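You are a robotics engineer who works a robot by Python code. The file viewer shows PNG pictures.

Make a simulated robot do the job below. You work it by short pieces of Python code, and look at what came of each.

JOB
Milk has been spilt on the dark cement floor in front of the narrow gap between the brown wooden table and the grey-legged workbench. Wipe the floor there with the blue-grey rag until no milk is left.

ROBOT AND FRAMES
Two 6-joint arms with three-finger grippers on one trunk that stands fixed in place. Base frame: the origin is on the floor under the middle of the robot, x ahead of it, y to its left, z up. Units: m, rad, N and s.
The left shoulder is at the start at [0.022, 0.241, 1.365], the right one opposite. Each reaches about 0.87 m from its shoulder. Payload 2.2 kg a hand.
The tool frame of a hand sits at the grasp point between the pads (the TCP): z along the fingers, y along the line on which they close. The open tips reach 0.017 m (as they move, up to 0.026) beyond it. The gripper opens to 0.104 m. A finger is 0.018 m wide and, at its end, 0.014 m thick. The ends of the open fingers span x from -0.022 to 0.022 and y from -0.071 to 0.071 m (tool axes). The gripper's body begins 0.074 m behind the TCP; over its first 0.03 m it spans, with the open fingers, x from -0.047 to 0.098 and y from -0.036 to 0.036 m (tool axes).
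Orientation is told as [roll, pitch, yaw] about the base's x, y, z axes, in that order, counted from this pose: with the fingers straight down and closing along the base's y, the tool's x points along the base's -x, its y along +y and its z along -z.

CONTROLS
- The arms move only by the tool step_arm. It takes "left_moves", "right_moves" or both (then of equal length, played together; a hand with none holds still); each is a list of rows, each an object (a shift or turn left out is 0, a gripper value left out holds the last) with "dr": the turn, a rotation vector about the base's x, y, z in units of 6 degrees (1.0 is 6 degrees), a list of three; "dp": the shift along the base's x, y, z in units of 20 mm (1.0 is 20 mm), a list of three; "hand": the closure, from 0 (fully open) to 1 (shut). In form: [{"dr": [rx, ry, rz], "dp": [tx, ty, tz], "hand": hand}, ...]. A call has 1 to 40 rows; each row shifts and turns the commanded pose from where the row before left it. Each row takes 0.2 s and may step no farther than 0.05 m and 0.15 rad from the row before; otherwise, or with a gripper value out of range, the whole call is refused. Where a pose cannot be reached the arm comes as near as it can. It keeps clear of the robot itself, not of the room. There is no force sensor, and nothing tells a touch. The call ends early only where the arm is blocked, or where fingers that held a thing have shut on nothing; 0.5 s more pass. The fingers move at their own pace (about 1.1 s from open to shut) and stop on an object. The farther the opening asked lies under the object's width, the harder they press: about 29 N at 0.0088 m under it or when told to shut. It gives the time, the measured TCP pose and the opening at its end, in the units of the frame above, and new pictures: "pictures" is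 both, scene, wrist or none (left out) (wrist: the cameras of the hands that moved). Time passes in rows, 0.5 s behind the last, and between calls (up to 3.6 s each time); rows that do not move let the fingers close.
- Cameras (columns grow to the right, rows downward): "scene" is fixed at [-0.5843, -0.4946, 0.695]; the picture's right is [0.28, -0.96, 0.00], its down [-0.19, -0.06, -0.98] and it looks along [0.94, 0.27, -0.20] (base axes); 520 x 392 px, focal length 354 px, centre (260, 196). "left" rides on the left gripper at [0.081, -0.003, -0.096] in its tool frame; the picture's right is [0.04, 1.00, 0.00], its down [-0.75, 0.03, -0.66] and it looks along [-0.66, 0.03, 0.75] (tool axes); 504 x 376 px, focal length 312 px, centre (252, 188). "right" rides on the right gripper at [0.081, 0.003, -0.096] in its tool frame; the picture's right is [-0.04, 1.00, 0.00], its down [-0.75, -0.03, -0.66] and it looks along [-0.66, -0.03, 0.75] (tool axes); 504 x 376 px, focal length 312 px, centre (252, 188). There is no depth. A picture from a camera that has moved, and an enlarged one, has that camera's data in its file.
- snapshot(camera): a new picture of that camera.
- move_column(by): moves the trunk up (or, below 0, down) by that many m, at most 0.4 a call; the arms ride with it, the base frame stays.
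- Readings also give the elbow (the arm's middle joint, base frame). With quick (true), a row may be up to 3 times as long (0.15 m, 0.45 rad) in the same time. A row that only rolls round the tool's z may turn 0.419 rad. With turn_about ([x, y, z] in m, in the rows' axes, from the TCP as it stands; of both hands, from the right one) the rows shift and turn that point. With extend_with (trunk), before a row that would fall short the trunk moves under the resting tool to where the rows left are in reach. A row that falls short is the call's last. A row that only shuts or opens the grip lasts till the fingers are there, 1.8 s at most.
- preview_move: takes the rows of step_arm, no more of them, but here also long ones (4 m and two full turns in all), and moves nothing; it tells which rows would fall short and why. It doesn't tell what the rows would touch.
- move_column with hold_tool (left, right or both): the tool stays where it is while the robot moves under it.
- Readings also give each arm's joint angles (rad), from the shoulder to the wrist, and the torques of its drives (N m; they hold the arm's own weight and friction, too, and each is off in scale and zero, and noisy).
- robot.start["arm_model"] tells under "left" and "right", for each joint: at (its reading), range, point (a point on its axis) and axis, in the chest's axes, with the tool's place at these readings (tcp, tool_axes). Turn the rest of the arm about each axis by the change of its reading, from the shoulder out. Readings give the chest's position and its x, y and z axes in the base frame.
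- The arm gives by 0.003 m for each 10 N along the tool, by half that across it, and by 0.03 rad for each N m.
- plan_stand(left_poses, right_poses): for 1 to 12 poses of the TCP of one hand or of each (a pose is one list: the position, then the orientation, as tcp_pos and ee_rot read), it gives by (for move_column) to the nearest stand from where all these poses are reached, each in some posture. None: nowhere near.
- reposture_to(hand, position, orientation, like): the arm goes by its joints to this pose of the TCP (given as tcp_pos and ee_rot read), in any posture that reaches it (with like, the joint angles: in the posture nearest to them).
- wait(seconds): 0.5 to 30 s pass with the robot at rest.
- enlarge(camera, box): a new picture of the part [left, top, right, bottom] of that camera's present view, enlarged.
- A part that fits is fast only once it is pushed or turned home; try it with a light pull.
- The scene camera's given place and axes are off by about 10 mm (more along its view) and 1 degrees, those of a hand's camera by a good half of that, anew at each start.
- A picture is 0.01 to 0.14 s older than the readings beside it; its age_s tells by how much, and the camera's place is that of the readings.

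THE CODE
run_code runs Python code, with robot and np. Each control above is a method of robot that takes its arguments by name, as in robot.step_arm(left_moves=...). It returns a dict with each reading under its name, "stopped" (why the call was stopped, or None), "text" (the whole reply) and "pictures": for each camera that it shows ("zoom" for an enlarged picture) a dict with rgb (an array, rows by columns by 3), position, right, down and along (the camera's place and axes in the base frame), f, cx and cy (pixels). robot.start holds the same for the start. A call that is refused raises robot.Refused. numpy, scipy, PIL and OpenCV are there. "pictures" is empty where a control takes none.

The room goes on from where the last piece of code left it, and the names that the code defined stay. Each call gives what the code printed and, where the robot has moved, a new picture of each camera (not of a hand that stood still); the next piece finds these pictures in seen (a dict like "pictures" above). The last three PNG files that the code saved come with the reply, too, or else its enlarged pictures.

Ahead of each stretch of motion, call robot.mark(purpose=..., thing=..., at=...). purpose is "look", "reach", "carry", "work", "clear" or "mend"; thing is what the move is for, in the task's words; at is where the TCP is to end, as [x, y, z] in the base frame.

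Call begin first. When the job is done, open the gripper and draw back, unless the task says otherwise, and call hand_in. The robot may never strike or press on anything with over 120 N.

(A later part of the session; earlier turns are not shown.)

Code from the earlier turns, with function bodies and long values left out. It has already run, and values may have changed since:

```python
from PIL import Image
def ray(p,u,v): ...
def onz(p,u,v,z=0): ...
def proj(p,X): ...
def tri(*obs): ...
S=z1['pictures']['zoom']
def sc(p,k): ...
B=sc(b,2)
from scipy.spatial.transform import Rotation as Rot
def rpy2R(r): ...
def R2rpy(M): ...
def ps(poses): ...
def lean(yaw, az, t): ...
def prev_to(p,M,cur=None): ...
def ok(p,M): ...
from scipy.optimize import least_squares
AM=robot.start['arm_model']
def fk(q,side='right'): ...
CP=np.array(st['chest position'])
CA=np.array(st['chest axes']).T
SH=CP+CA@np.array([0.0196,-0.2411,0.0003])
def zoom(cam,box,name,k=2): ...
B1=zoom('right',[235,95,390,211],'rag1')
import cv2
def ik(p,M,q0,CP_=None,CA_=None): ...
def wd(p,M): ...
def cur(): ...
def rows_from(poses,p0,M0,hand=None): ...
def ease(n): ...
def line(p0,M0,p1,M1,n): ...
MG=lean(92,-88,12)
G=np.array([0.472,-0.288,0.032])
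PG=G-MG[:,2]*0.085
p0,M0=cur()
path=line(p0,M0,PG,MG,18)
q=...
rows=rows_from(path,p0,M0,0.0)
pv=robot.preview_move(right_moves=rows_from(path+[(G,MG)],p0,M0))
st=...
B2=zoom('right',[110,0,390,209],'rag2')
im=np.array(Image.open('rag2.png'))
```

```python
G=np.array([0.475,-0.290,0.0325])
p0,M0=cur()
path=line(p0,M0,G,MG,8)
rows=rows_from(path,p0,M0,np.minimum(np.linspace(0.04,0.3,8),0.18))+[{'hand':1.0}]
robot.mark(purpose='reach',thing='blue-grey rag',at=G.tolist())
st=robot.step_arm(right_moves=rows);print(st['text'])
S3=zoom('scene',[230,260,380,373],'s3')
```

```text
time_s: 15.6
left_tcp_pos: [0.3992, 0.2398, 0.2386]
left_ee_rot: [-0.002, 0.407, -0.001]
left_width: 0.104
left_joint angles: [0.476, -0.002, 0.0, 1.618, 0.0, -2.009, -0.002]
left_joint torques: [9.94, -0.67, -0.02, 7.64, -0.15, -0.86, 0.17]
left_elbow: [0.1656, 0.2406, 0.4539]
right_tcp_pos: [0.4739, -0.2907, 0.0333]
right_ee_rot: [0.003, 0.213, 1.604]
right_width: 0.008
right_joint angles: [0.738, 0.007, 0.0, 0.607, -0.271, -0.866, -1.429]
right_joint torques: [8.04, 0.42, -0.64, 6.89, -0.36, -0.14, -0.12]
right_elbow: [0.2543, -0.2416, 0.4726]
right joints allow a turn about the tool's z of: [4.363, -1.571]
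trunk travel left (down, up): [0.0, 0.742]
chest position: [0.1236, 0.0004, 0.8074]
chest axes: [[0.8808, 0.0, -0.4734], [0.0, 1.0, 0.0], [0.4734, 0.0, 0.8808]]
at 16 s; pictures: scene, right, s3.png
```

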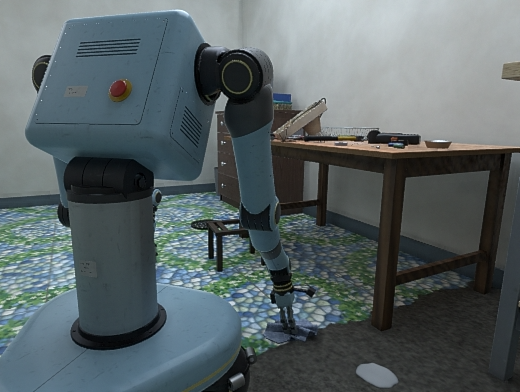

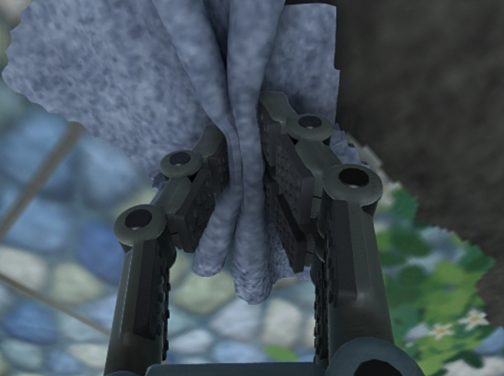

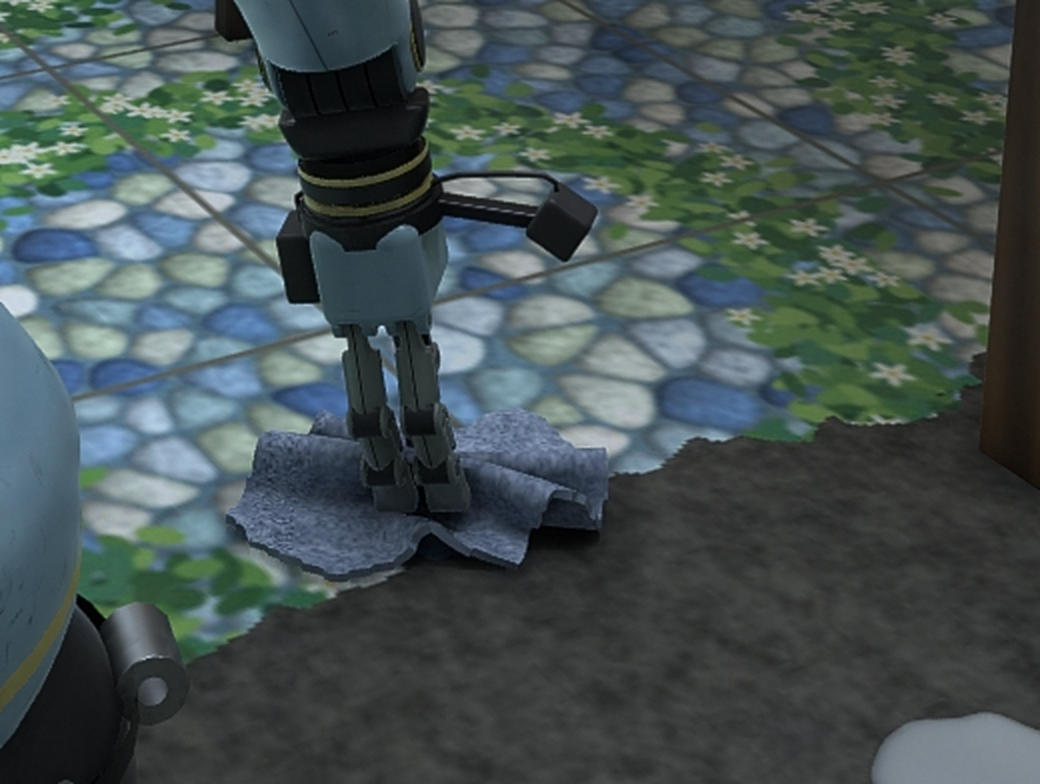

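```python
def pol(r,az,z): return np.array([SH[0]+r*np.cos(np.radians(az)),SH[1]+r*np.sin(np.radians(az)),z])
def bez(ps,M0,M1,n):
    rv=Rot.from_matrix(M1@M0.T).as_rotvec();ps=[np.array(p) for p in ps]
    return [((1-s)**3*ps[0]+3*s*(1-s)**2*ps[1]+3*s*s*(1-s)*ps[2]+s**3*ps[3],Rot.from_rotvec(rv*s).as_matrix()@M0) for s in ease(n)]
MW=lean(122,-58,14)
H=pol(0.39,-57,0.085)
cmd=(G.copy(),MG.copy())
path=bez([G,G+[0,0,0.09],H+[0.03,0.06,0.04],H],MG,MW,16)
pv=robot.preview_move(right_moves=rows_from(path+[(pol(0.39,-57,0.029),MW),(pol(0.39,-68,0.029),MW),(pol(0.39,-48,0.029),MW)],*cmd));print(pv['text'])
if 'every row' in pv['text']:
    robot.mark(purpose='carry',thing='blue-grey rag',at=H.tolist())
    st=robot.step_arm(right_moves=rows_from(path,*cmd));print(st['text']);cmd=path[-1]
    S4=zoom('scene',[290,279,440,392],'s4')
```

```text
every row is in reach
time_s: 20.1
left_tcp_pos: [0.3992, 0.2397, 0.2387]
left_ee_rot: [-0.002, 0.407, -0.001]
left_width: 0.104
left_joint angles: [0.476, -0.002, 0.0, 1.618, 0.0, -2.009, -0.002]
left_joint torques: [9.88, -0.56, 0.34, 7.61, -0.17, -0.85, 0.11]
left_elbow: [0.1656, 0.2406, 0.4539]
right_tcp_pos: [0.3514, -0.5673, 0.0865]
right_ee_rot: [-0.003, 0.252, 2.129]
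right_width: 0.008
right_joint angles: [0.29, 0.55, 0.0, 1.005, 0.482, -0.714, -2.335]
right_joint torques: [2.7, 10.5, -0.74, 4.9, -0.59, 0.21, -0.21]
right_elbow: [0.1109, -0.4212, 0.5061]
right joints allow a turn about the tool's z of: [5.236, -0.524]
trunk travel left (down, up): [0.0, 0.742]
chest position: [0.1235, 0.0003, 0.8074]
chest axes: [[0.8809, 0.0, -0.4734], [0.0, 1.0, 0.0001], [0.4734, -0.0001, 0.8809]]
at 20 s; pictures: scene, right, s4.png
```

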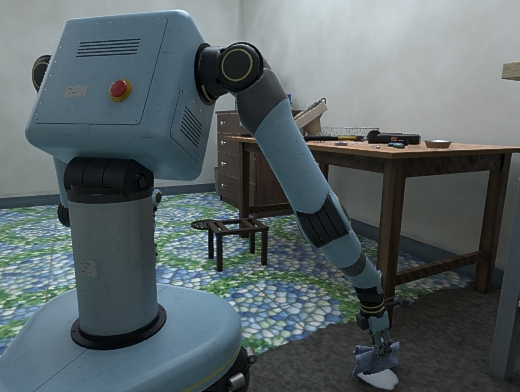

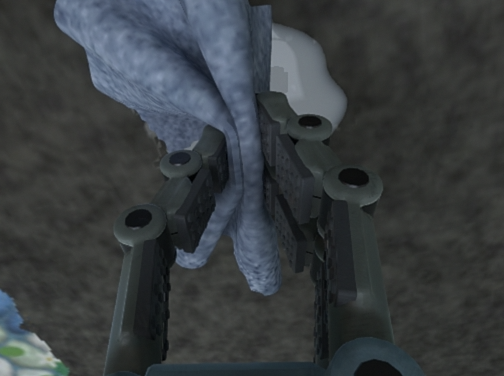

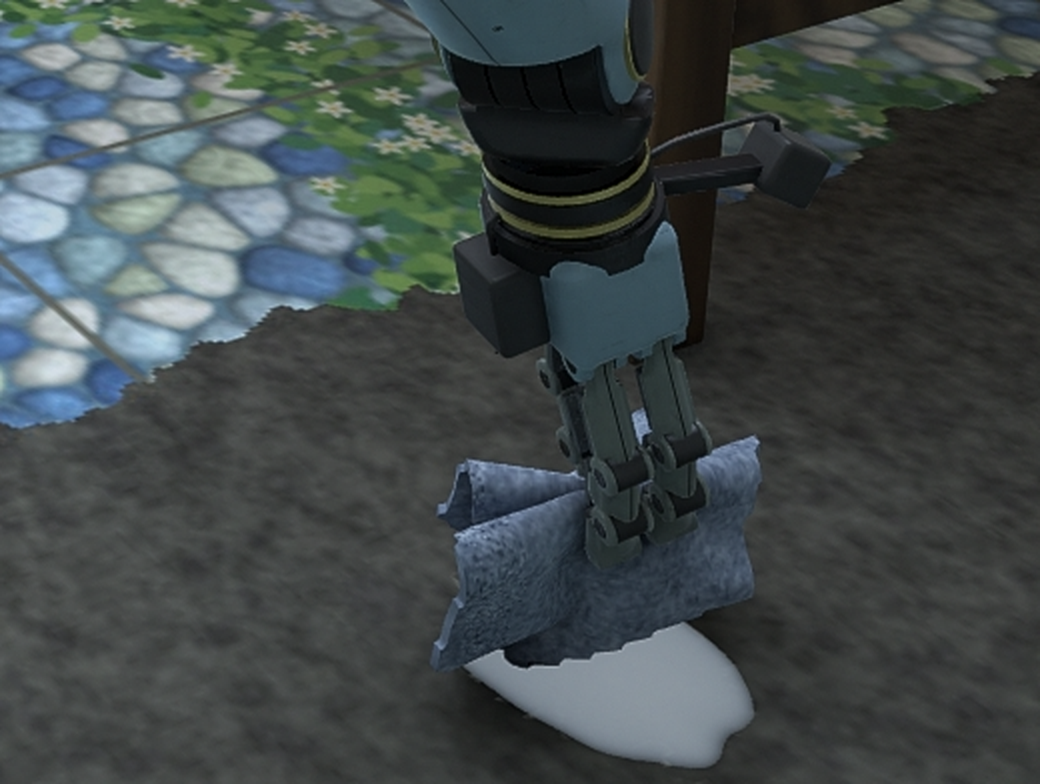

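```python
E=pol(0.39,-66,0.033)
path=bez([H,pol(0.39,-59,0.04),pol(0.39,-60,0.031),E],MW,lean(118,-62,14),12)
robot.mark(purpose='work',thing='milk on the floor',at=E.tolist())
st=robot.step_arm(right_moves=rows_from(path,*cmd));cmd=path[-1]
def rep():
    print(st['stopped'],{k:v for k,v in st.items() if k.startswith('right') or k in('time_s','chest position')},'cmd',cmd[0],R2rpy(cmd[1]))
rep()
S5=zoom('scene',[310,294,440,392],'s5')
```

```text
None {'time_s': 23.4, 'right_tcp_pos': [0.2988, -0.5972, 0.0334], 'right_ee_rot': [-0.001, 0.247, 2.066], 'right_width': 0.008, 'right_joint angles': [0.433, 0.513, 0.0, 0.534, 0.714, -0.452, -2.648], 'right_joint torques': [1.09, 10.52, -0.58, 1.66, -0.37, 0.09, -0.2], 'right_elbow': [0.1514, -0.4089, 0.4949], "right joints allow a turn about the tool's z of": [5.585, -0.349], 'chest position': [0.1234, 0.0004, 0.8074]} cmd [ 0.2995 -0.5971  0.033 ] [0.     0.2443 2.0595]
at 24 s; pictures: scene, right, s5.png
```

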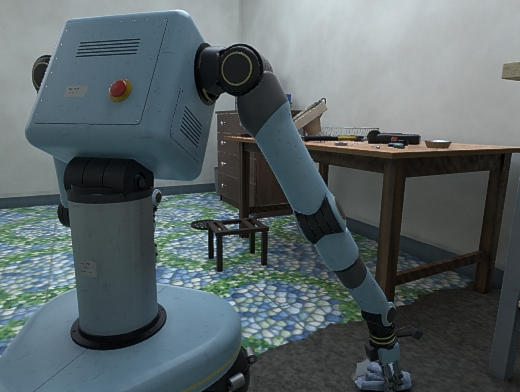

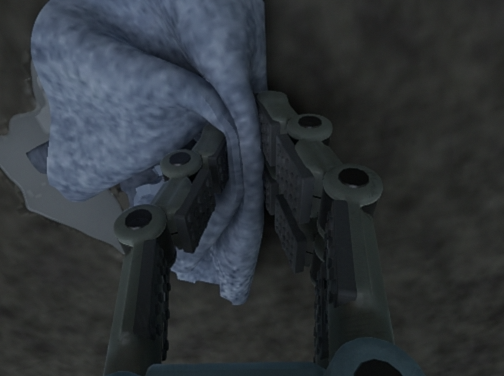

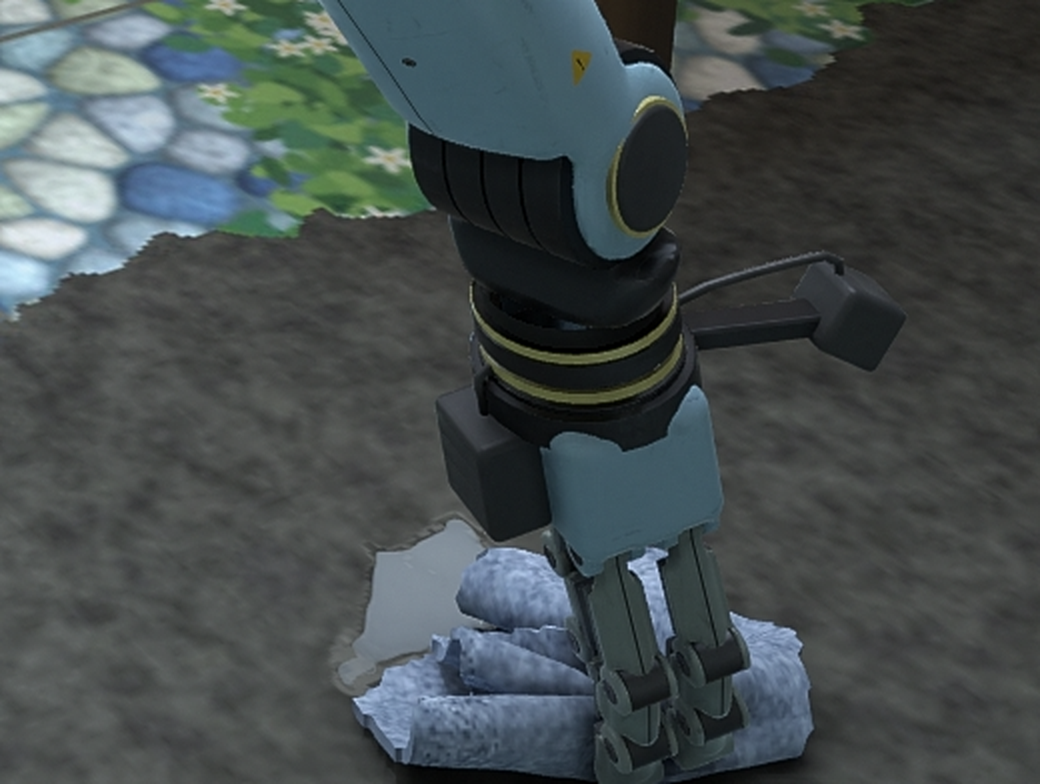

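```python
from scipy.interpolate import CubicSpline
def ori(az,t=14):
    a=-58+(az+58)*0.5
    return lean(180+a,a,t)
def wipe_path(wps,speed=0.06):
    # wps: (r,az,z,lean), first = present
    W=np.array(wps,float);X=np.array([pol(*w[:3]) for w in W])
    s=np.r_[0,np.cumsum(np.linalg.norm(np.diff(X,axis=0),axis=1))]
    from scipy.interpolate import PchipInterpolator
    f=PchipInterpolator(s,W);n=int(np.ceil(s[-1]/(speed*0.2)))+2
    v=np.minimum(1,np.minimum(np.arange(1,n+1),np.arange(n,0,-1))/3);u=np.cumsum(v)/v.sum()*s[-1]
    return [(pol(*w[:3]),ori(w[1],w[3])) for w in f(u)]
def go(path,purpose,thing,hand=None):
    global st,cmd
    rows=rows_from(path,*cmd,hand)
    pv=robot.preview_move(right_moves=rows)
    if 'every row' not in pv['text']: print(pv['text']);return False
    robot.mark(purpose=purpose,thing=thing,at=path[-1][0].tolist())
    st=robot.step_arm(right_moves=rows);cmd=path[-1];rep();return True
wp=[(0.39,-66,0.033,14),(0.365,-62,0.031,14),(0.358,-55,0.031,14),(0.37,-45,0.031,14)]
go(wipe_path(wp),'work','milk on the floor')
S6=zoom('scene',[310,294,440,392],'s6')
```

```text
None {'time_s': 27.0, 'right_tcp_pos': [0.401, -0.5023, 0.0326], 'right_ee_rot': [0.002, 0.249, 2.238], 'right_width': 0.008, 'right_joint angles': [0.534, 0.368, 0.0, 0.674, 0.312, -0.583, -2.475], 'right_joint torques': [5.3, 6.0, -0.46, 5.71, 0.07, 0.53, -0.22], 'right_elbow': [0.1848, -0.3657, 0.4804], "right joints allow a turn about the tool's z of": [5.411, -0.524], 'chest position': [0.1234, 0.0005, 0.8074]} cmd [ 0.4025 -0.5024  0.031 ] [0.     0.2443 2.2427]
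at 27 s; pictures: scene, right, s6.png
```

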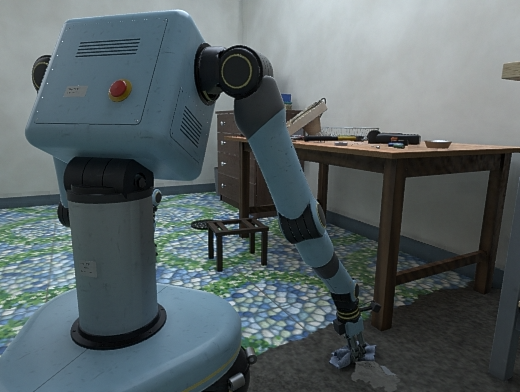

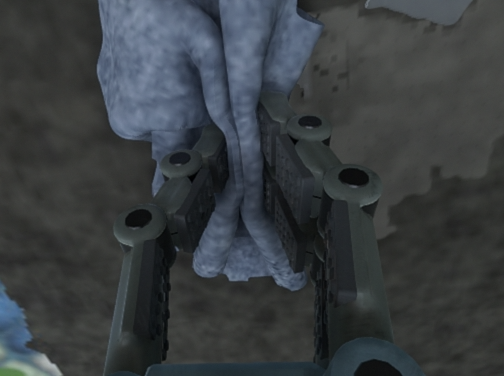

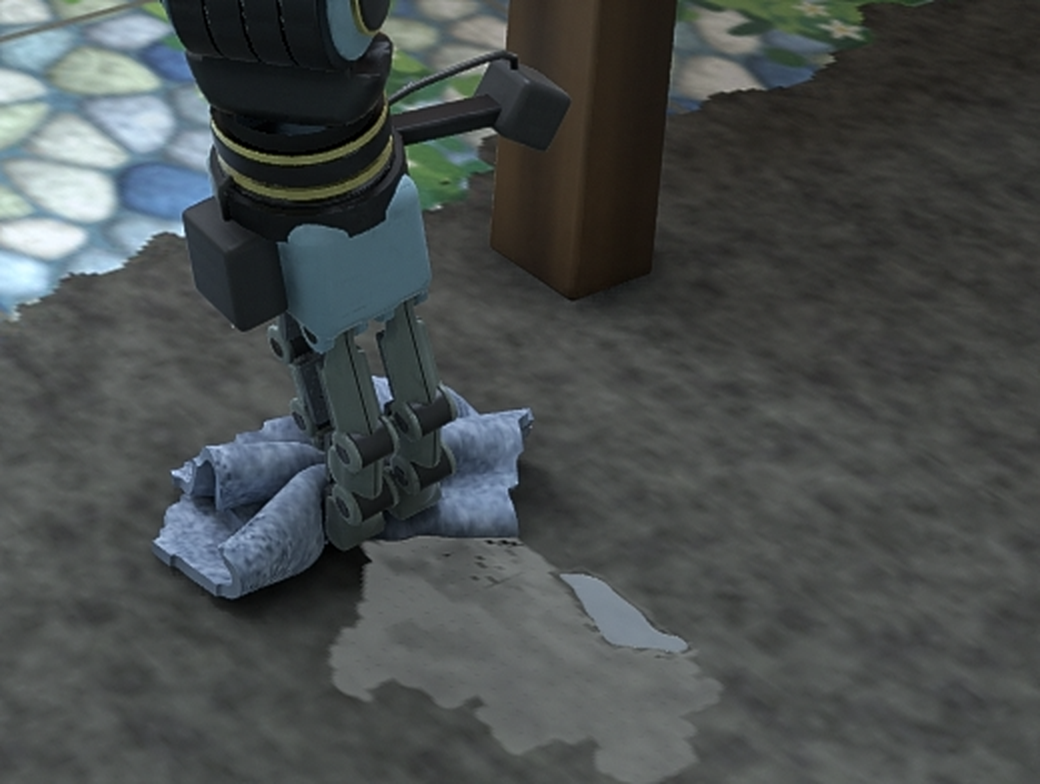

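```python
def floormap(p,name=None,k=2,off=(0,0),lo=40,hi=130,grid=True):
    # rows: x from .56 down to .2 ; cols: y from -.38 to -.74
    N=900;xs=0.56-np.arange(N)*0.0004;ys=-0.38-np.arange(N)*0.0004
    X,Y=np.meshgrid(xs,ys,indexing='ij');D=np.stack([X+off[0],Y+off[1],0*X],-1)-p['position']
    zz=D@p['along'];U=(p['cx']+p['f']*(D@p['right'])/zz)/k-.5;V=(p['cy']+p['f']*(D@p['down'])/zz)/k-.5
    im=cv2.remap(p['rgb'],U.astype(np.float32),V.astype(np.float32),cv2.INTER_CUBIC)
    out=np.clip((im.astype(float)-lo)/(hi-lo)*255,0,255).astype(np.uint8)
    px=lambda P:(int((-0.38-P[1])/0.0004),int((0.56-P[0])/0.0004))
    if grid:
        for r_ in [0.3,0.35,0.4,0.45]:
            for az in range(-80,-29,5):
                cv2.circle(out,px(pol(r_,az,0)),2,(255,0,0),-1)
                if r_==0.45: cv2.putText(out,str(az),px(pol(0.475,az,0)),0,0.5,(255,255,0))
        cv2.circle(out,px(st['right_tcp_pos']),5,(0,255,0),1)
    if name: Image.fromarray(out).save(name+'.png')
    return im
floormap(S,'m0',k=1,off=(0.005,0.002));_=floormap(S6,'m6',off=(0.005,0.002))
```

```text
at 27 s; pictures: m0.png, m6.png
```

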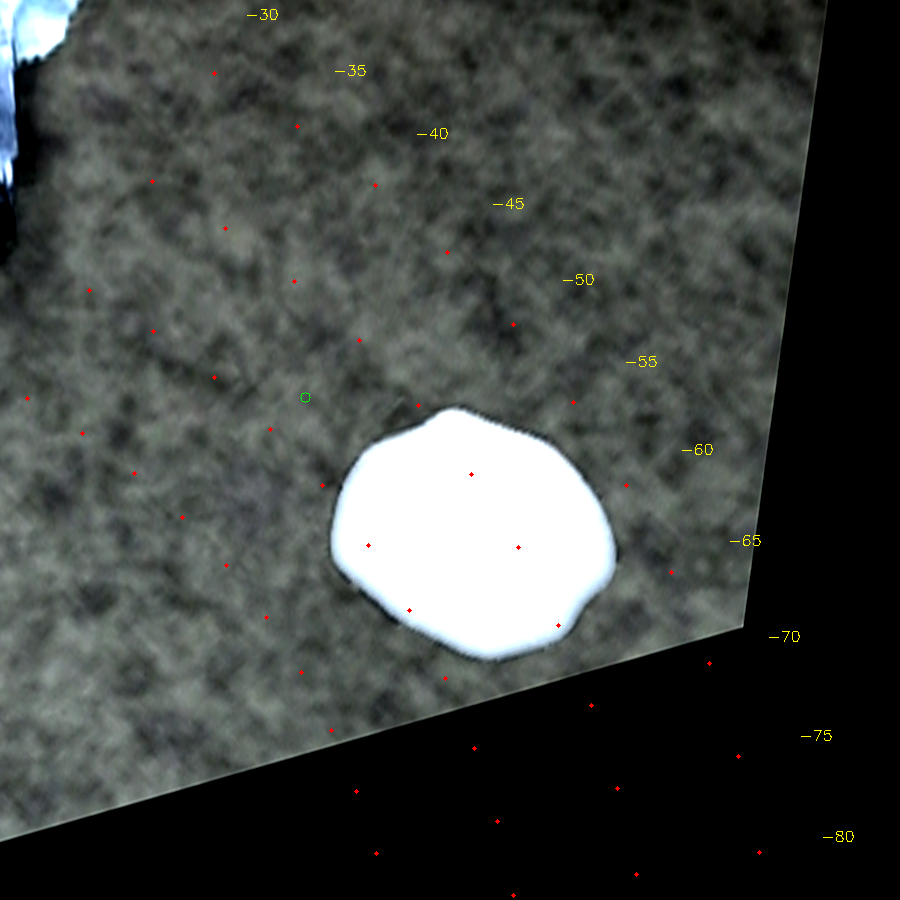

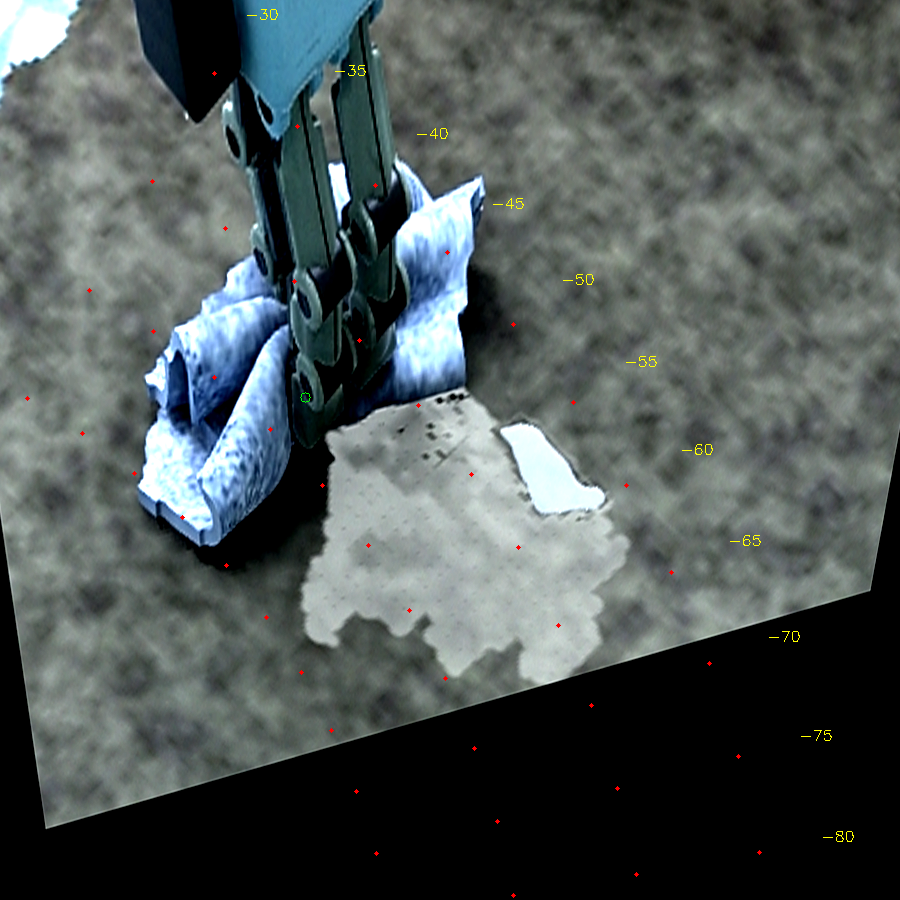

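```python
wp=[(0.37,-45,0.031,14),(0.395,-48,0.031,16),(0.402,-55,0.031,17),(0.402,-63,0.031,17),(0.39,-68,0.031,15),(0.375,-64,0.030,14),(0.372,-55,0.030,13),(0.372,-43,0.030,13)]
path=wipe_path(wp,0.06);print(len(path))
q=st['right_joint angles']
for p,M in path[::4]:
    q,e=ik(p,M,q);print(p,q,round(e,4))
if go(path,'work','milk on the floor'):
    S7=zoom('scene',[310,294,440,392],'s7');_=floormap(S7,'m7',off=(0.005,0.002))
```

```text
31
[ 0.404  -0.5067  0.031 ] [ 0.5673  0.3715  0.      0.6138  0.3358 -0.5572 -2.5133] 0.0
[ 0.3974 -0.5456  0.031 ] [ 0.6413  0.4097  0.      0.4312  0.4266 -0.4433 -2.6002] 0.0
[ 0.3608 -0.5773  0.031 ] [ 0.5997  0.4552  0.      0.3977  0.5561 -0.3969 -2.6553] 0.0
[ 0.3197 -0.6006  0.031 ] [ 0.5337  0.4927  0.      0.3984  0.688  -0.3715 -2.7018] 0.0
[ 0.292  -0.5917  0.0306] [ 0.4141  0.5046  0.      0.5505  0.6822 -0.4398 -2.602 ] 0.0
[ 0.3306 -0.5616  0.03  ] [ 0.4578  0.4656  0.      0.5987  0.5627 -0.5069 -2.5606] 0.0
[ 0.3695 -0.5342  0.03  ] [ 0.5236  0.4216  0.      0.5985  0.4637 -0.545  -2.5552] 0.0
[ 0.4048 -0.503   0.03  ] [ 0.5817  0.3701  0.      0.5964  0.3615 -0.5722 -2.5451] 0.0
None {'time_s': 33.9, 'right_tcp_pos': [0.4095, -0.4943, 0.0321], 'right_ee_rot': [0.003, 0.231, 2.259], 'right_width': 0.008, 'right_joint angles': [0.574, 0.358, 0.0, 0.63, 0.325, -0.59, -2.52], 'right_joint torques': [5.44, 4.79, -0.66, 5.86, 0.14, 0.49, -0.18], 'right_elbow': [0.1974, -0.3609, 0.4818], "right joints allow a turn about the tool's z of": [5.411, -0.349], 'chest position': [0.1234, 0.0006, 0.8075]} cmd [ 0.4129 -0.4945  0.03  ] [0.     0.2269 2.2602]
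at 34 s; pictures: scene, right, s7.png, m7.png
```

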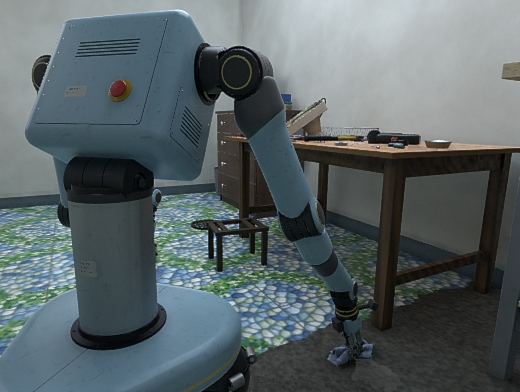

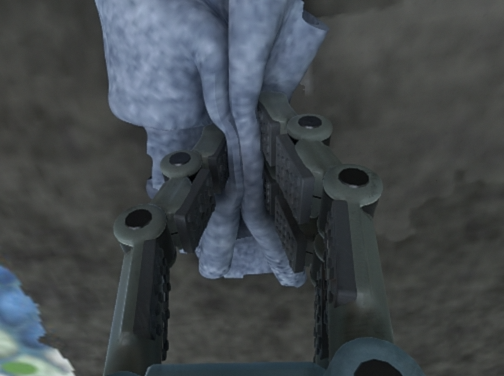

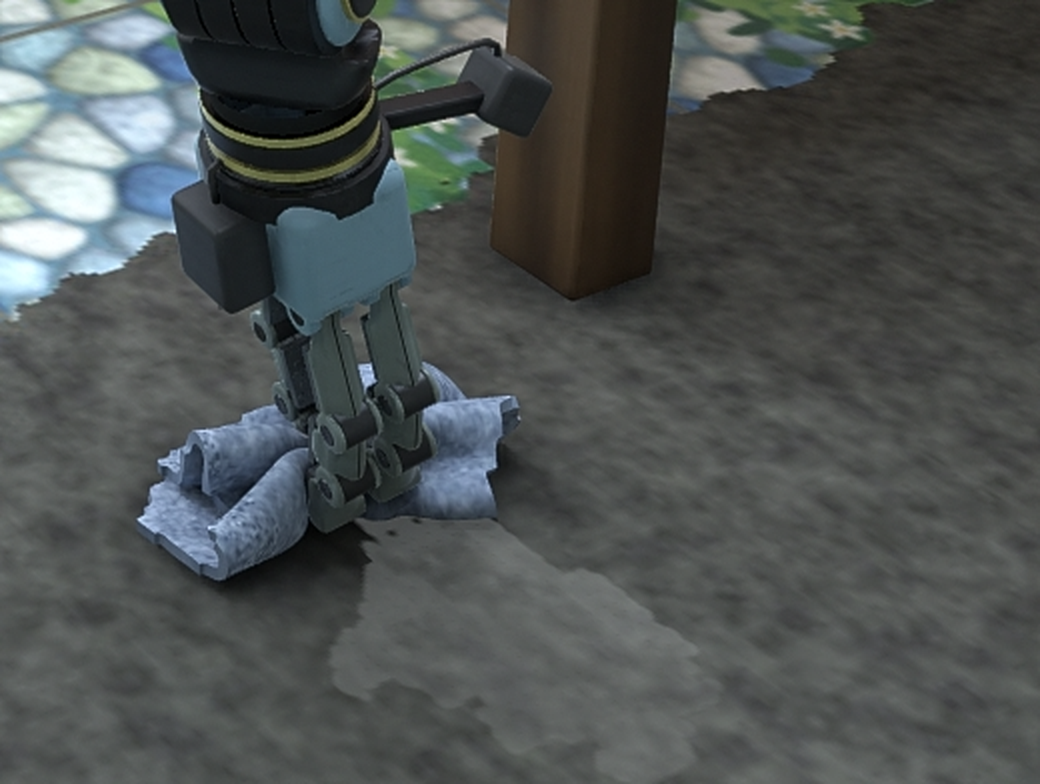

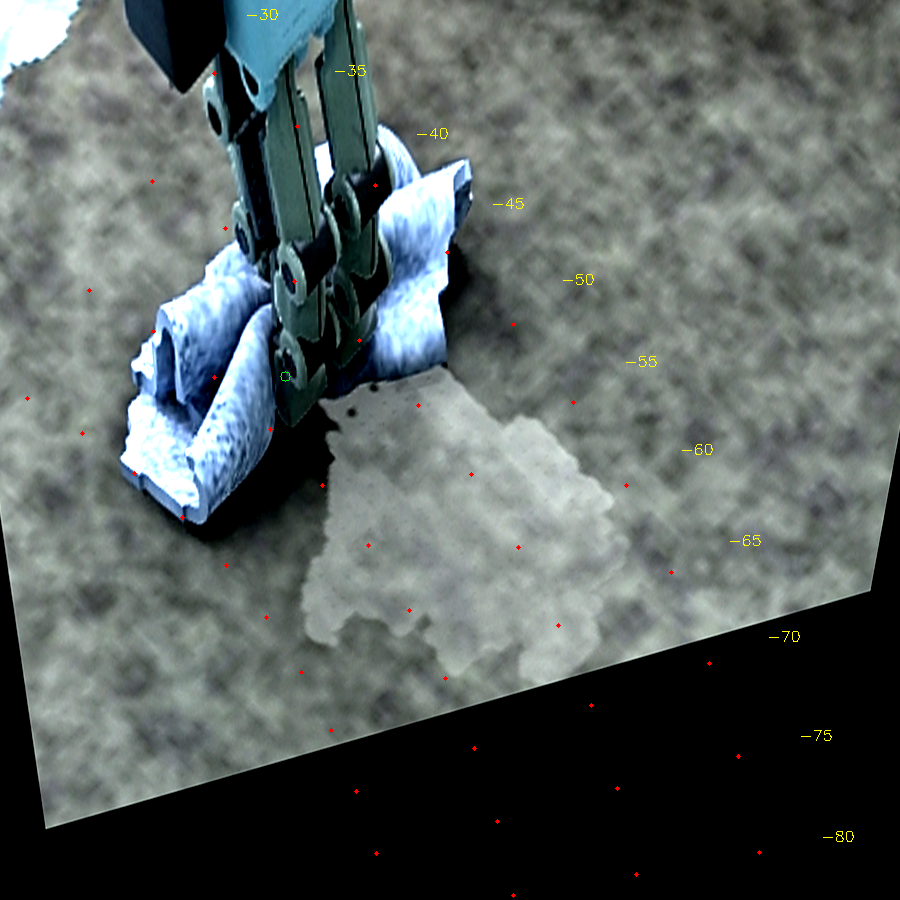

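```python
wp=[(0.372,-43,0.030,13),(0.395,-46,0.0305,16),(0.403,-55,0.0305,17),(0.403,-64,0.0305,17),(0.39,-71,0.030,14),(0.36,-70,0.0295,11),(0.342,-62,0.029,9),(0.345,-52,0.029,9),(0.368,-41,0.0295,11)]
path=wipe_path(wp,0.07);print(len(path))
if go(path,'work','milk on the floor'):
    S8=zoom('scene',[310,294,440,392],'s8');_=floormap(S8,'m8',off=(0.005,0.002))
```

```text
33
None {'time_s': 41.0, 'right_tcp_pos': [0.4145, -0.4825, 0.0325], 'right_ee_rot': [0.008, 0.191, 2.272], 'right_width': 0.008, 'right_joint angles': [0.599, 0.347, 0.0, 0.62, 0.335, -0.632, -2.55], 'right_joint torques': [6.2, 4.65, -0.51, 6.57, 0.33, 0.87, -0.2], 'right_elbow': [0.2048, -0.3579, 0.482], "right joints allow a turn about the tool's z of": [5.585, -0.349], 'chest position': [0.1233, 0.0006, 0.8075]} cmd [ 0.4186 -0.4822  0.0295] [0.     0.192  2.2777]
at 41 s; pictures: scene, right, s8.png, m8.png
```

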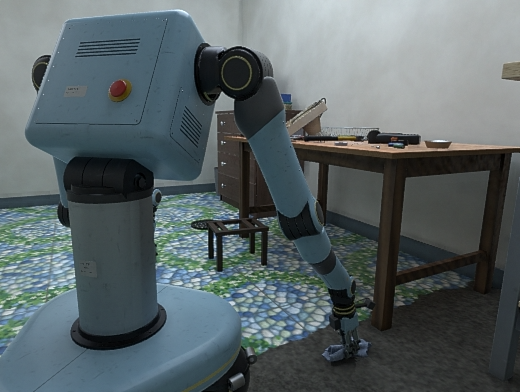

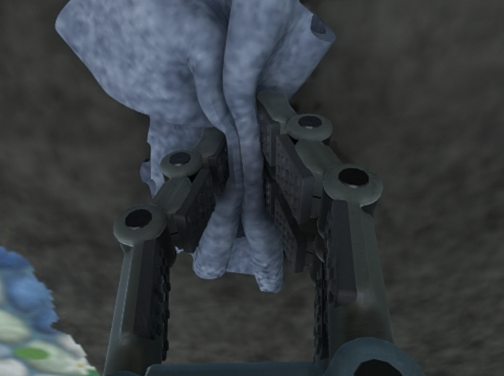

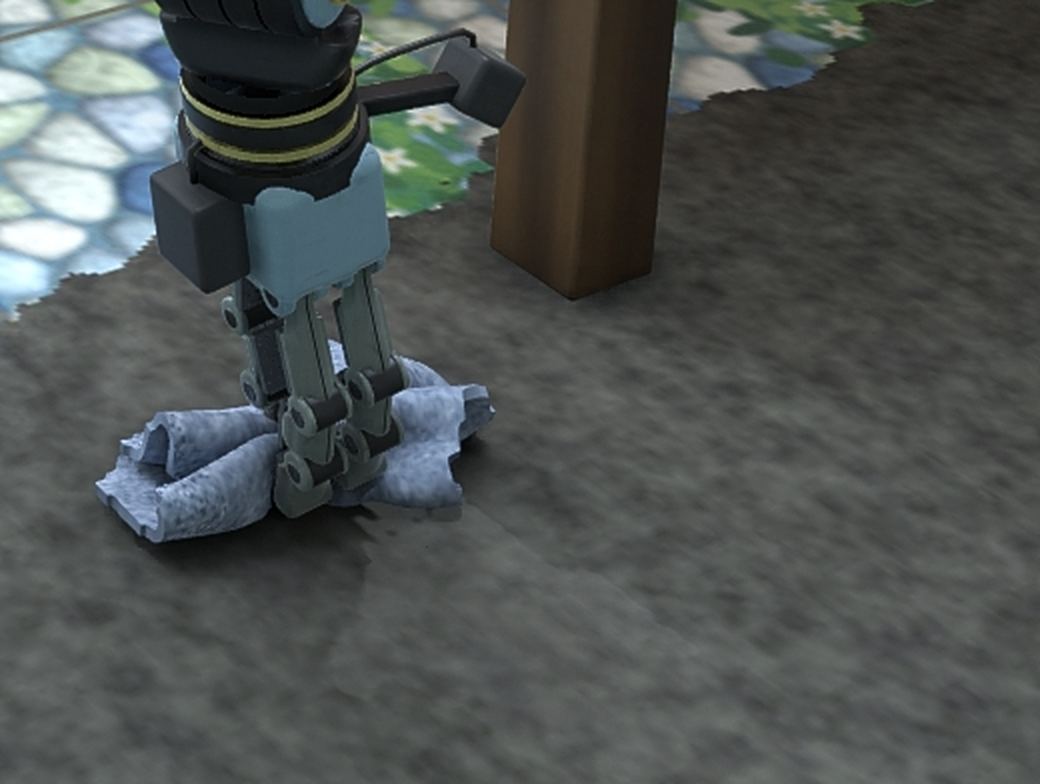

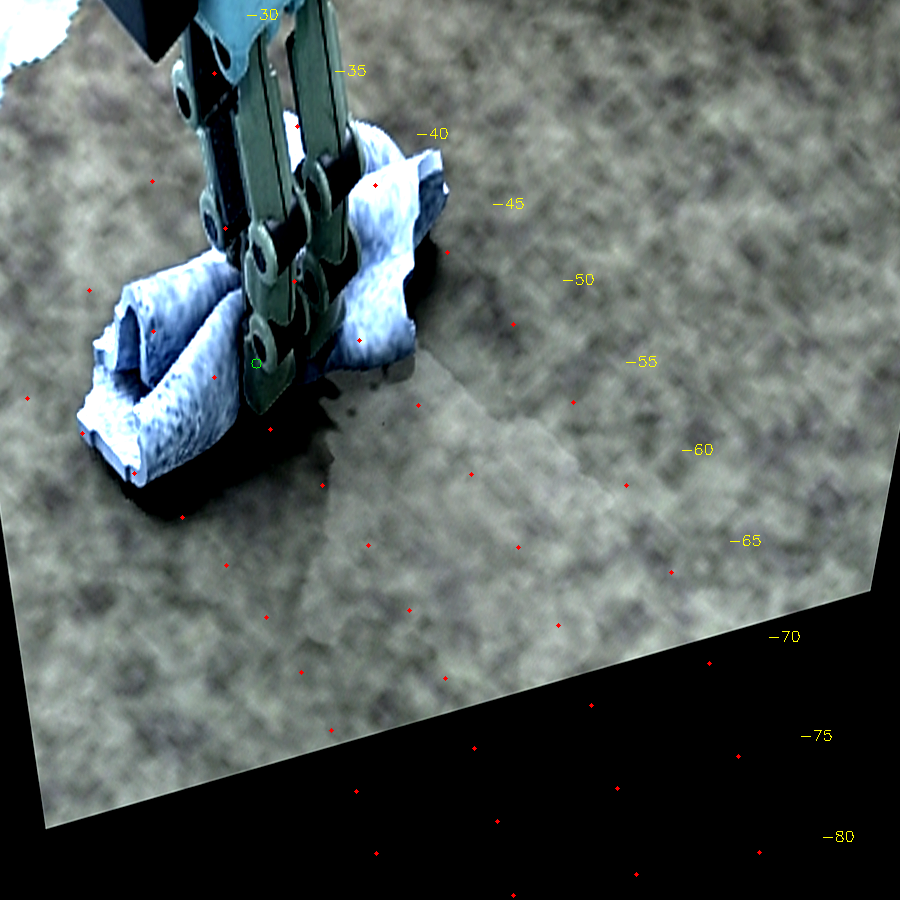

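```python
wp=[(0.368,-41,0.0295,11),(0.39,-41,0.030,14),(0.401,-47,0.0305,17),(0.403,-56,0.0305,17),(0.402,-64,0.0305,17),(0.388,-70,0.030,14),(0.365,-68,0.0295,12),(0.36,-60,0.0295,11),(0.368,-50,0.0295,12),(0.38,-38,0.030,13)]
path=wipe_path(wp,0.07);print(len(path))
if go(path,'work','milk on the floor'):
    S9=zoom('scene',[310,294,440,392],'s9');_=floormap(S9,'m9',off=(0.005,0.002))
```

```text
35
None {'time_s': 48.6, 'right_tcp_pos': [0.438, -0.4762, 0.0306], 'right_ee_rot': [0.004, 0.232, 2.305], 'right_width': 0.008, 'right_joint angles': [0.653, 0.321, 0.0, 0.56, 0.272, -0.585, -2.548], 'right_joint torques': [6.3, 3.05, -0.57, 5.73, 0.15, 0.4, -0.18], 'right_elbow': [0.2218, -0.3473, 0.4825], "right joints allow a turn about the tool's z of": [5.585, -0.349], 'chest position': [0.1233, 0.0006, 0.8075]} cmd [ 0.4403 -0.4748  0.03  ] [0.     0.2269 2.3038]
at 49 s; pictures: scene, right, s9.png, m9.png
```

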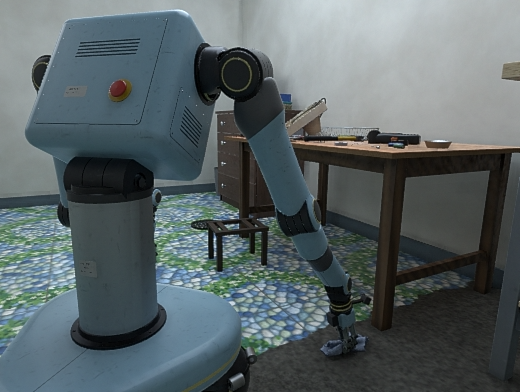

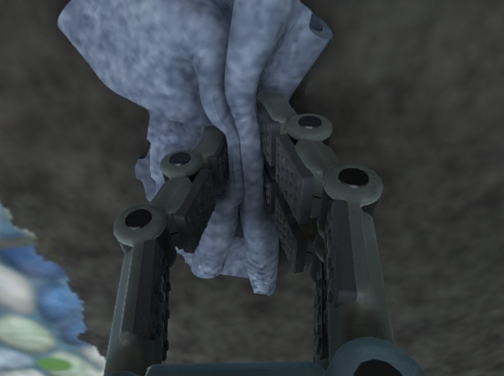

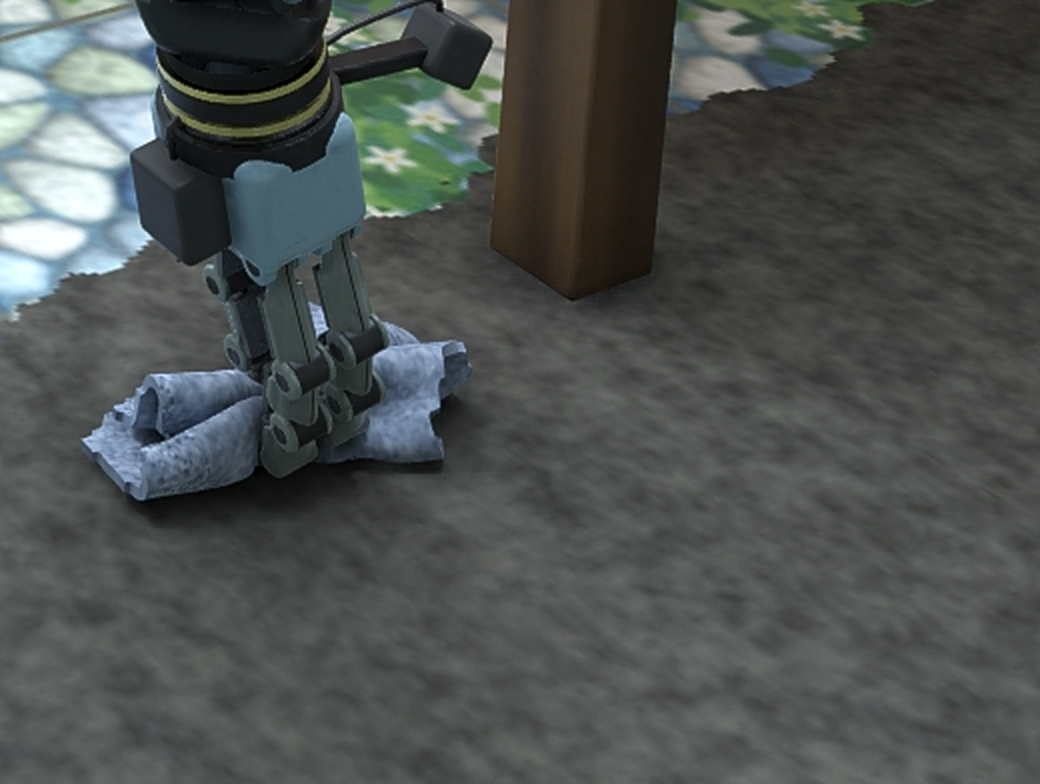

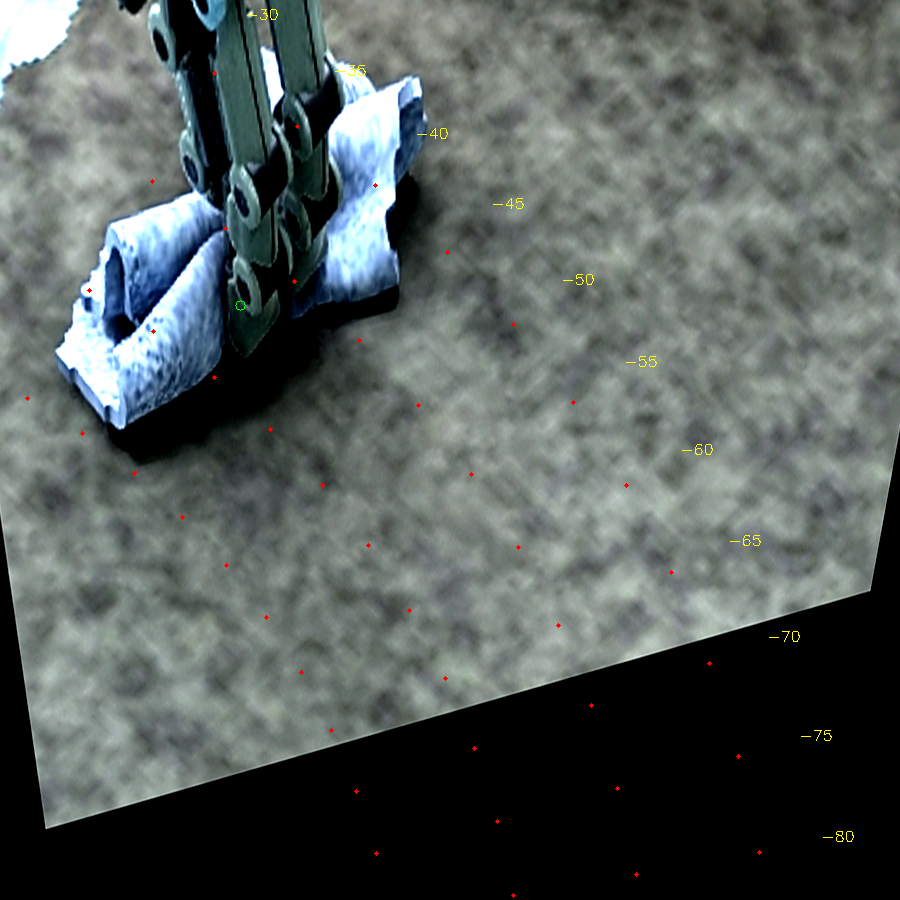

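```python
from scipy import ndimage as ni
F={n:floormap(p,k=k,off=(0.005,0.002)).astype(float).mean(2) for n,p,k in [('0',S,1),('6',S6,2),('7',S7,2),('8',S8,2),('9',S9,2)]}
d=ni.gaussian_filter(F['6']-F['9'],1.5)
m=(d>9);m[:410]=0;m[:,:290]=0;m&=F['6']>30
lab,n=ni.label(m);m=ni.binary_fill_holes(lab==lab[540,450])
inn=ni.distance_transform_edt(m);out=ni.distance_transform_edt(~m)
valid=(ni.minimum_filter(F['9'],15)>20);valid[:440]=0
v0=valid&(ni.maximum_filter(F['0'],17)<110)&(ni.minimum_filter(F['0'],15)>20)
for n in F:
    print(n,[round(F[n][(inn>2)&(inn<8)&v].mean()-F[n][(out>2)&(out<8)&v].mean(),2) for v in (valid,v0)])
ims=[robot.enlarge(camera='scene',box=[230,290,420,392])['pictures']['zoom'] for i in range(1)]
Fn=floormap(ims[0],k=1,off=(0.005,0.002)).astype(float).mean(2)
ratio=ni.gaussian_filter(Fn,2)/np.maximum(ni.gaussian_filter(F['0'],2),1)
md=np.median(ratio[200:500,600:700]);print(md)
Image.fromarray(np.clip(128+(ratio/md-1)*700,0,255).astype(np.uint8)).save('ratio.png')
Image.fromarray(np.clip(128+ni.gaussian_filter(F['8']-F['9'],2)*12,0,255).astype(np.uint8)).save('d89.png')
zr=robot.enlarge(camera='right',box=[270,0,504,250])['pictures']['zoom']
Image.fromarray(np.clip((zr['rgb'].astype(float)-30)*4.5,0,255).astype(np.uint8)).resize((1008,752),Image.LANCZOS).save('zr.png')
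```

```text
0 [np.float64(20.04), np.float64(-0.2)]
6 [np.float64(30.9), np.float64(36.93)]
7 [np.float64(13.13), np.float64(19.69)]
8 [np.float64(4.55), np.float64(8.03)]
9 [np.float64(-0.06), np.float64(2.21)]
0.8275601208982584
at 49 s; pictures: ratio.png, d89.png, zr.png
```

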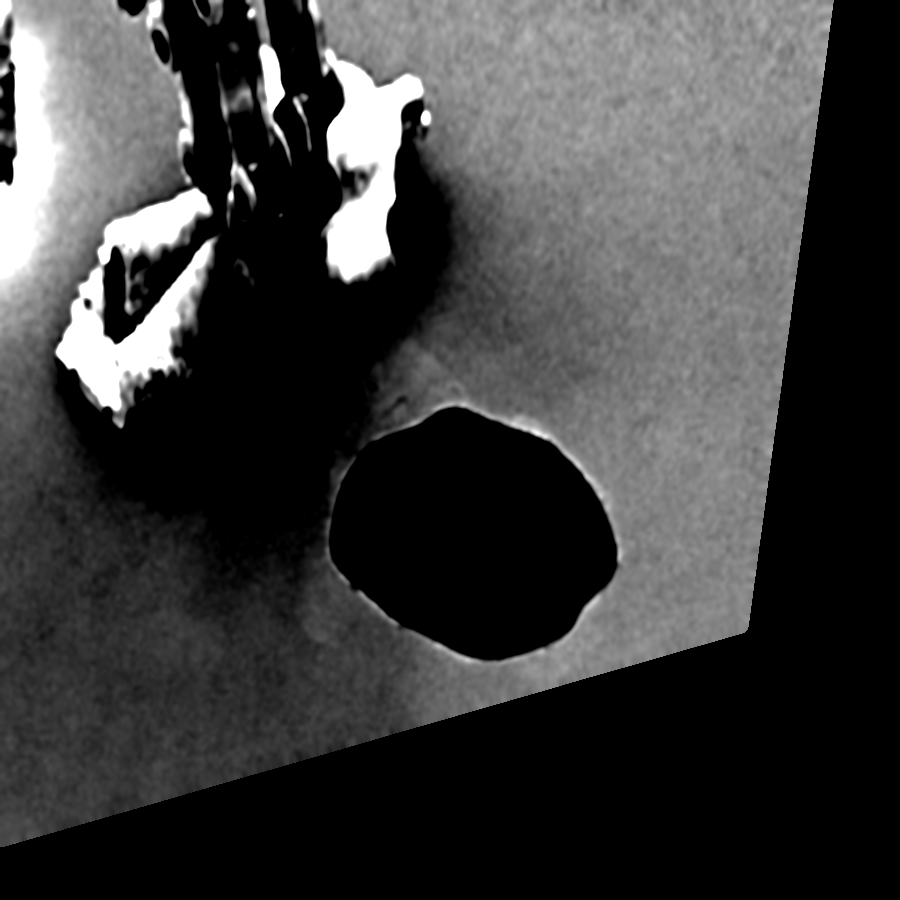

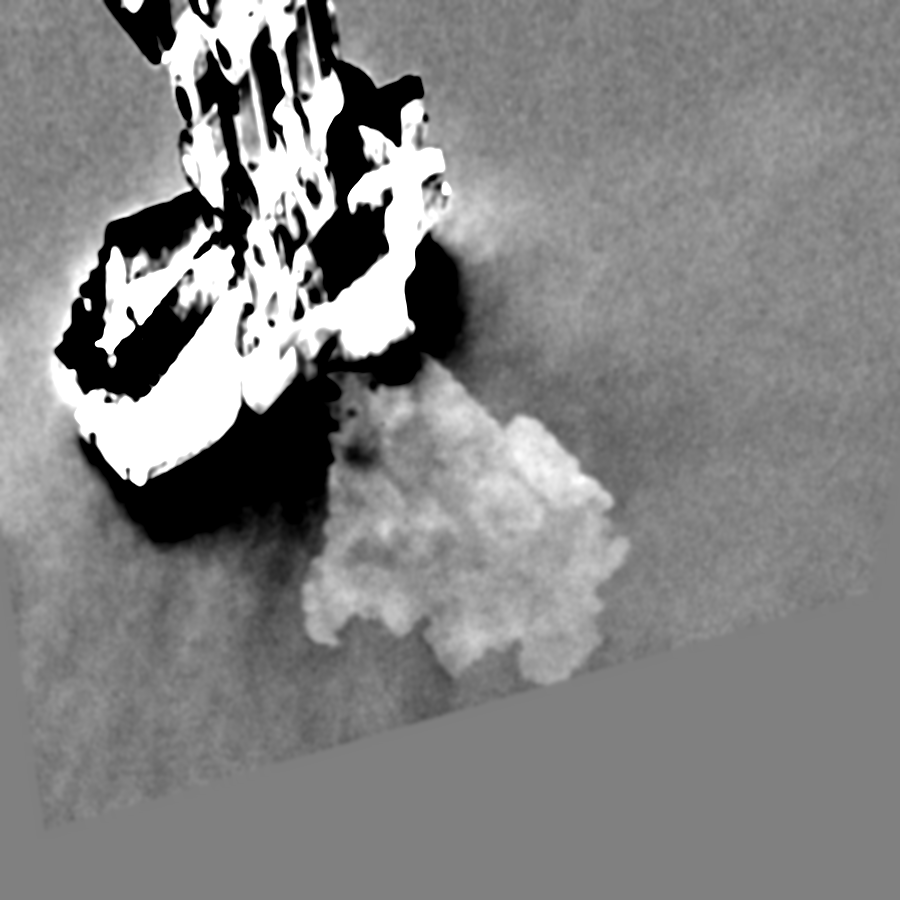

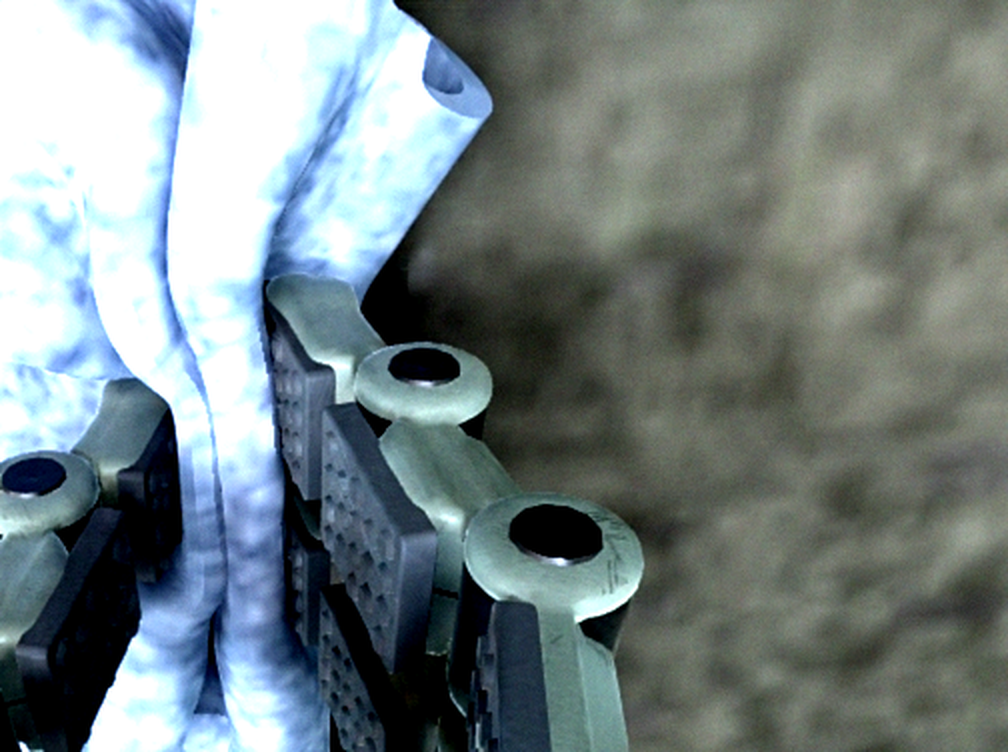

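```python
wp=[(0.38,-38,0.030,13),(0.398,-44,0.030,16),(0.403,-55,0.0305,17),(0.402,-64,0.0305,17),(0.388,-71,0.030,14),(0.358,-70,0.029,11),(0.345,-62,0.029,10),(0.358,-51,0.029,11),(0.38,-37,0.0295,13)]
path=wipe_path(wp,0.07);print(len(path))
if go(path,'work','milk on the floor'):
    S10=zoom('scene',[310,294,440,392],'s10');F['10']=floormap(S10,'m10',off=(0.005,0.002)).astype(float).mean(2)
    for n in ['0','9','10']:
        print(n,[round(F[n][(inn>2)&(inn<8)&v].mean()-F[n][(out>2)&(out<8)&v].mean(),2) for v in (valid,v0)])
    Image.fromarray(np.clip(128+ni.gaussian_filter(F['9']-F['10'],2)*20,0,255).astype(np.uint8)).save('d910.png')
```

```text
37
None {'time_s': 56.2, 'right_tcp_pos': [0.441, -0.471, 0.0314], 'right_ee_rot': [0.003, 0.232, 2.304], 'right_width': 0.008, 'right_joint angles': [0.654, 0.314, 0.0, 0.565, 0.255, -0.588, -2.536], 'right_joint torques': [6.76, 3.47, -0.59, 6.5, 0.09, 0.65, -0.15], 'right_elbow': [0.2236, -0.3463, 0.4816], "right joints allow a turn about the tool's z of": [5.585, -0.349], 'chest position': [0.1234, 0.0007, 0.8075]} cmd [ 0.4444 -0.4695  0.0295] [0.     0.2269 2.3126]
0 [np.float64(20.04), np.float64(-0.2)]
9 [np.float64(-0.06), np.float64(2.21)]
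10 [np.float64(-1.58), np.float64(-0.06)]
at 56 s; pictures: scene, right, s10.png, m10.png, d910.png
```

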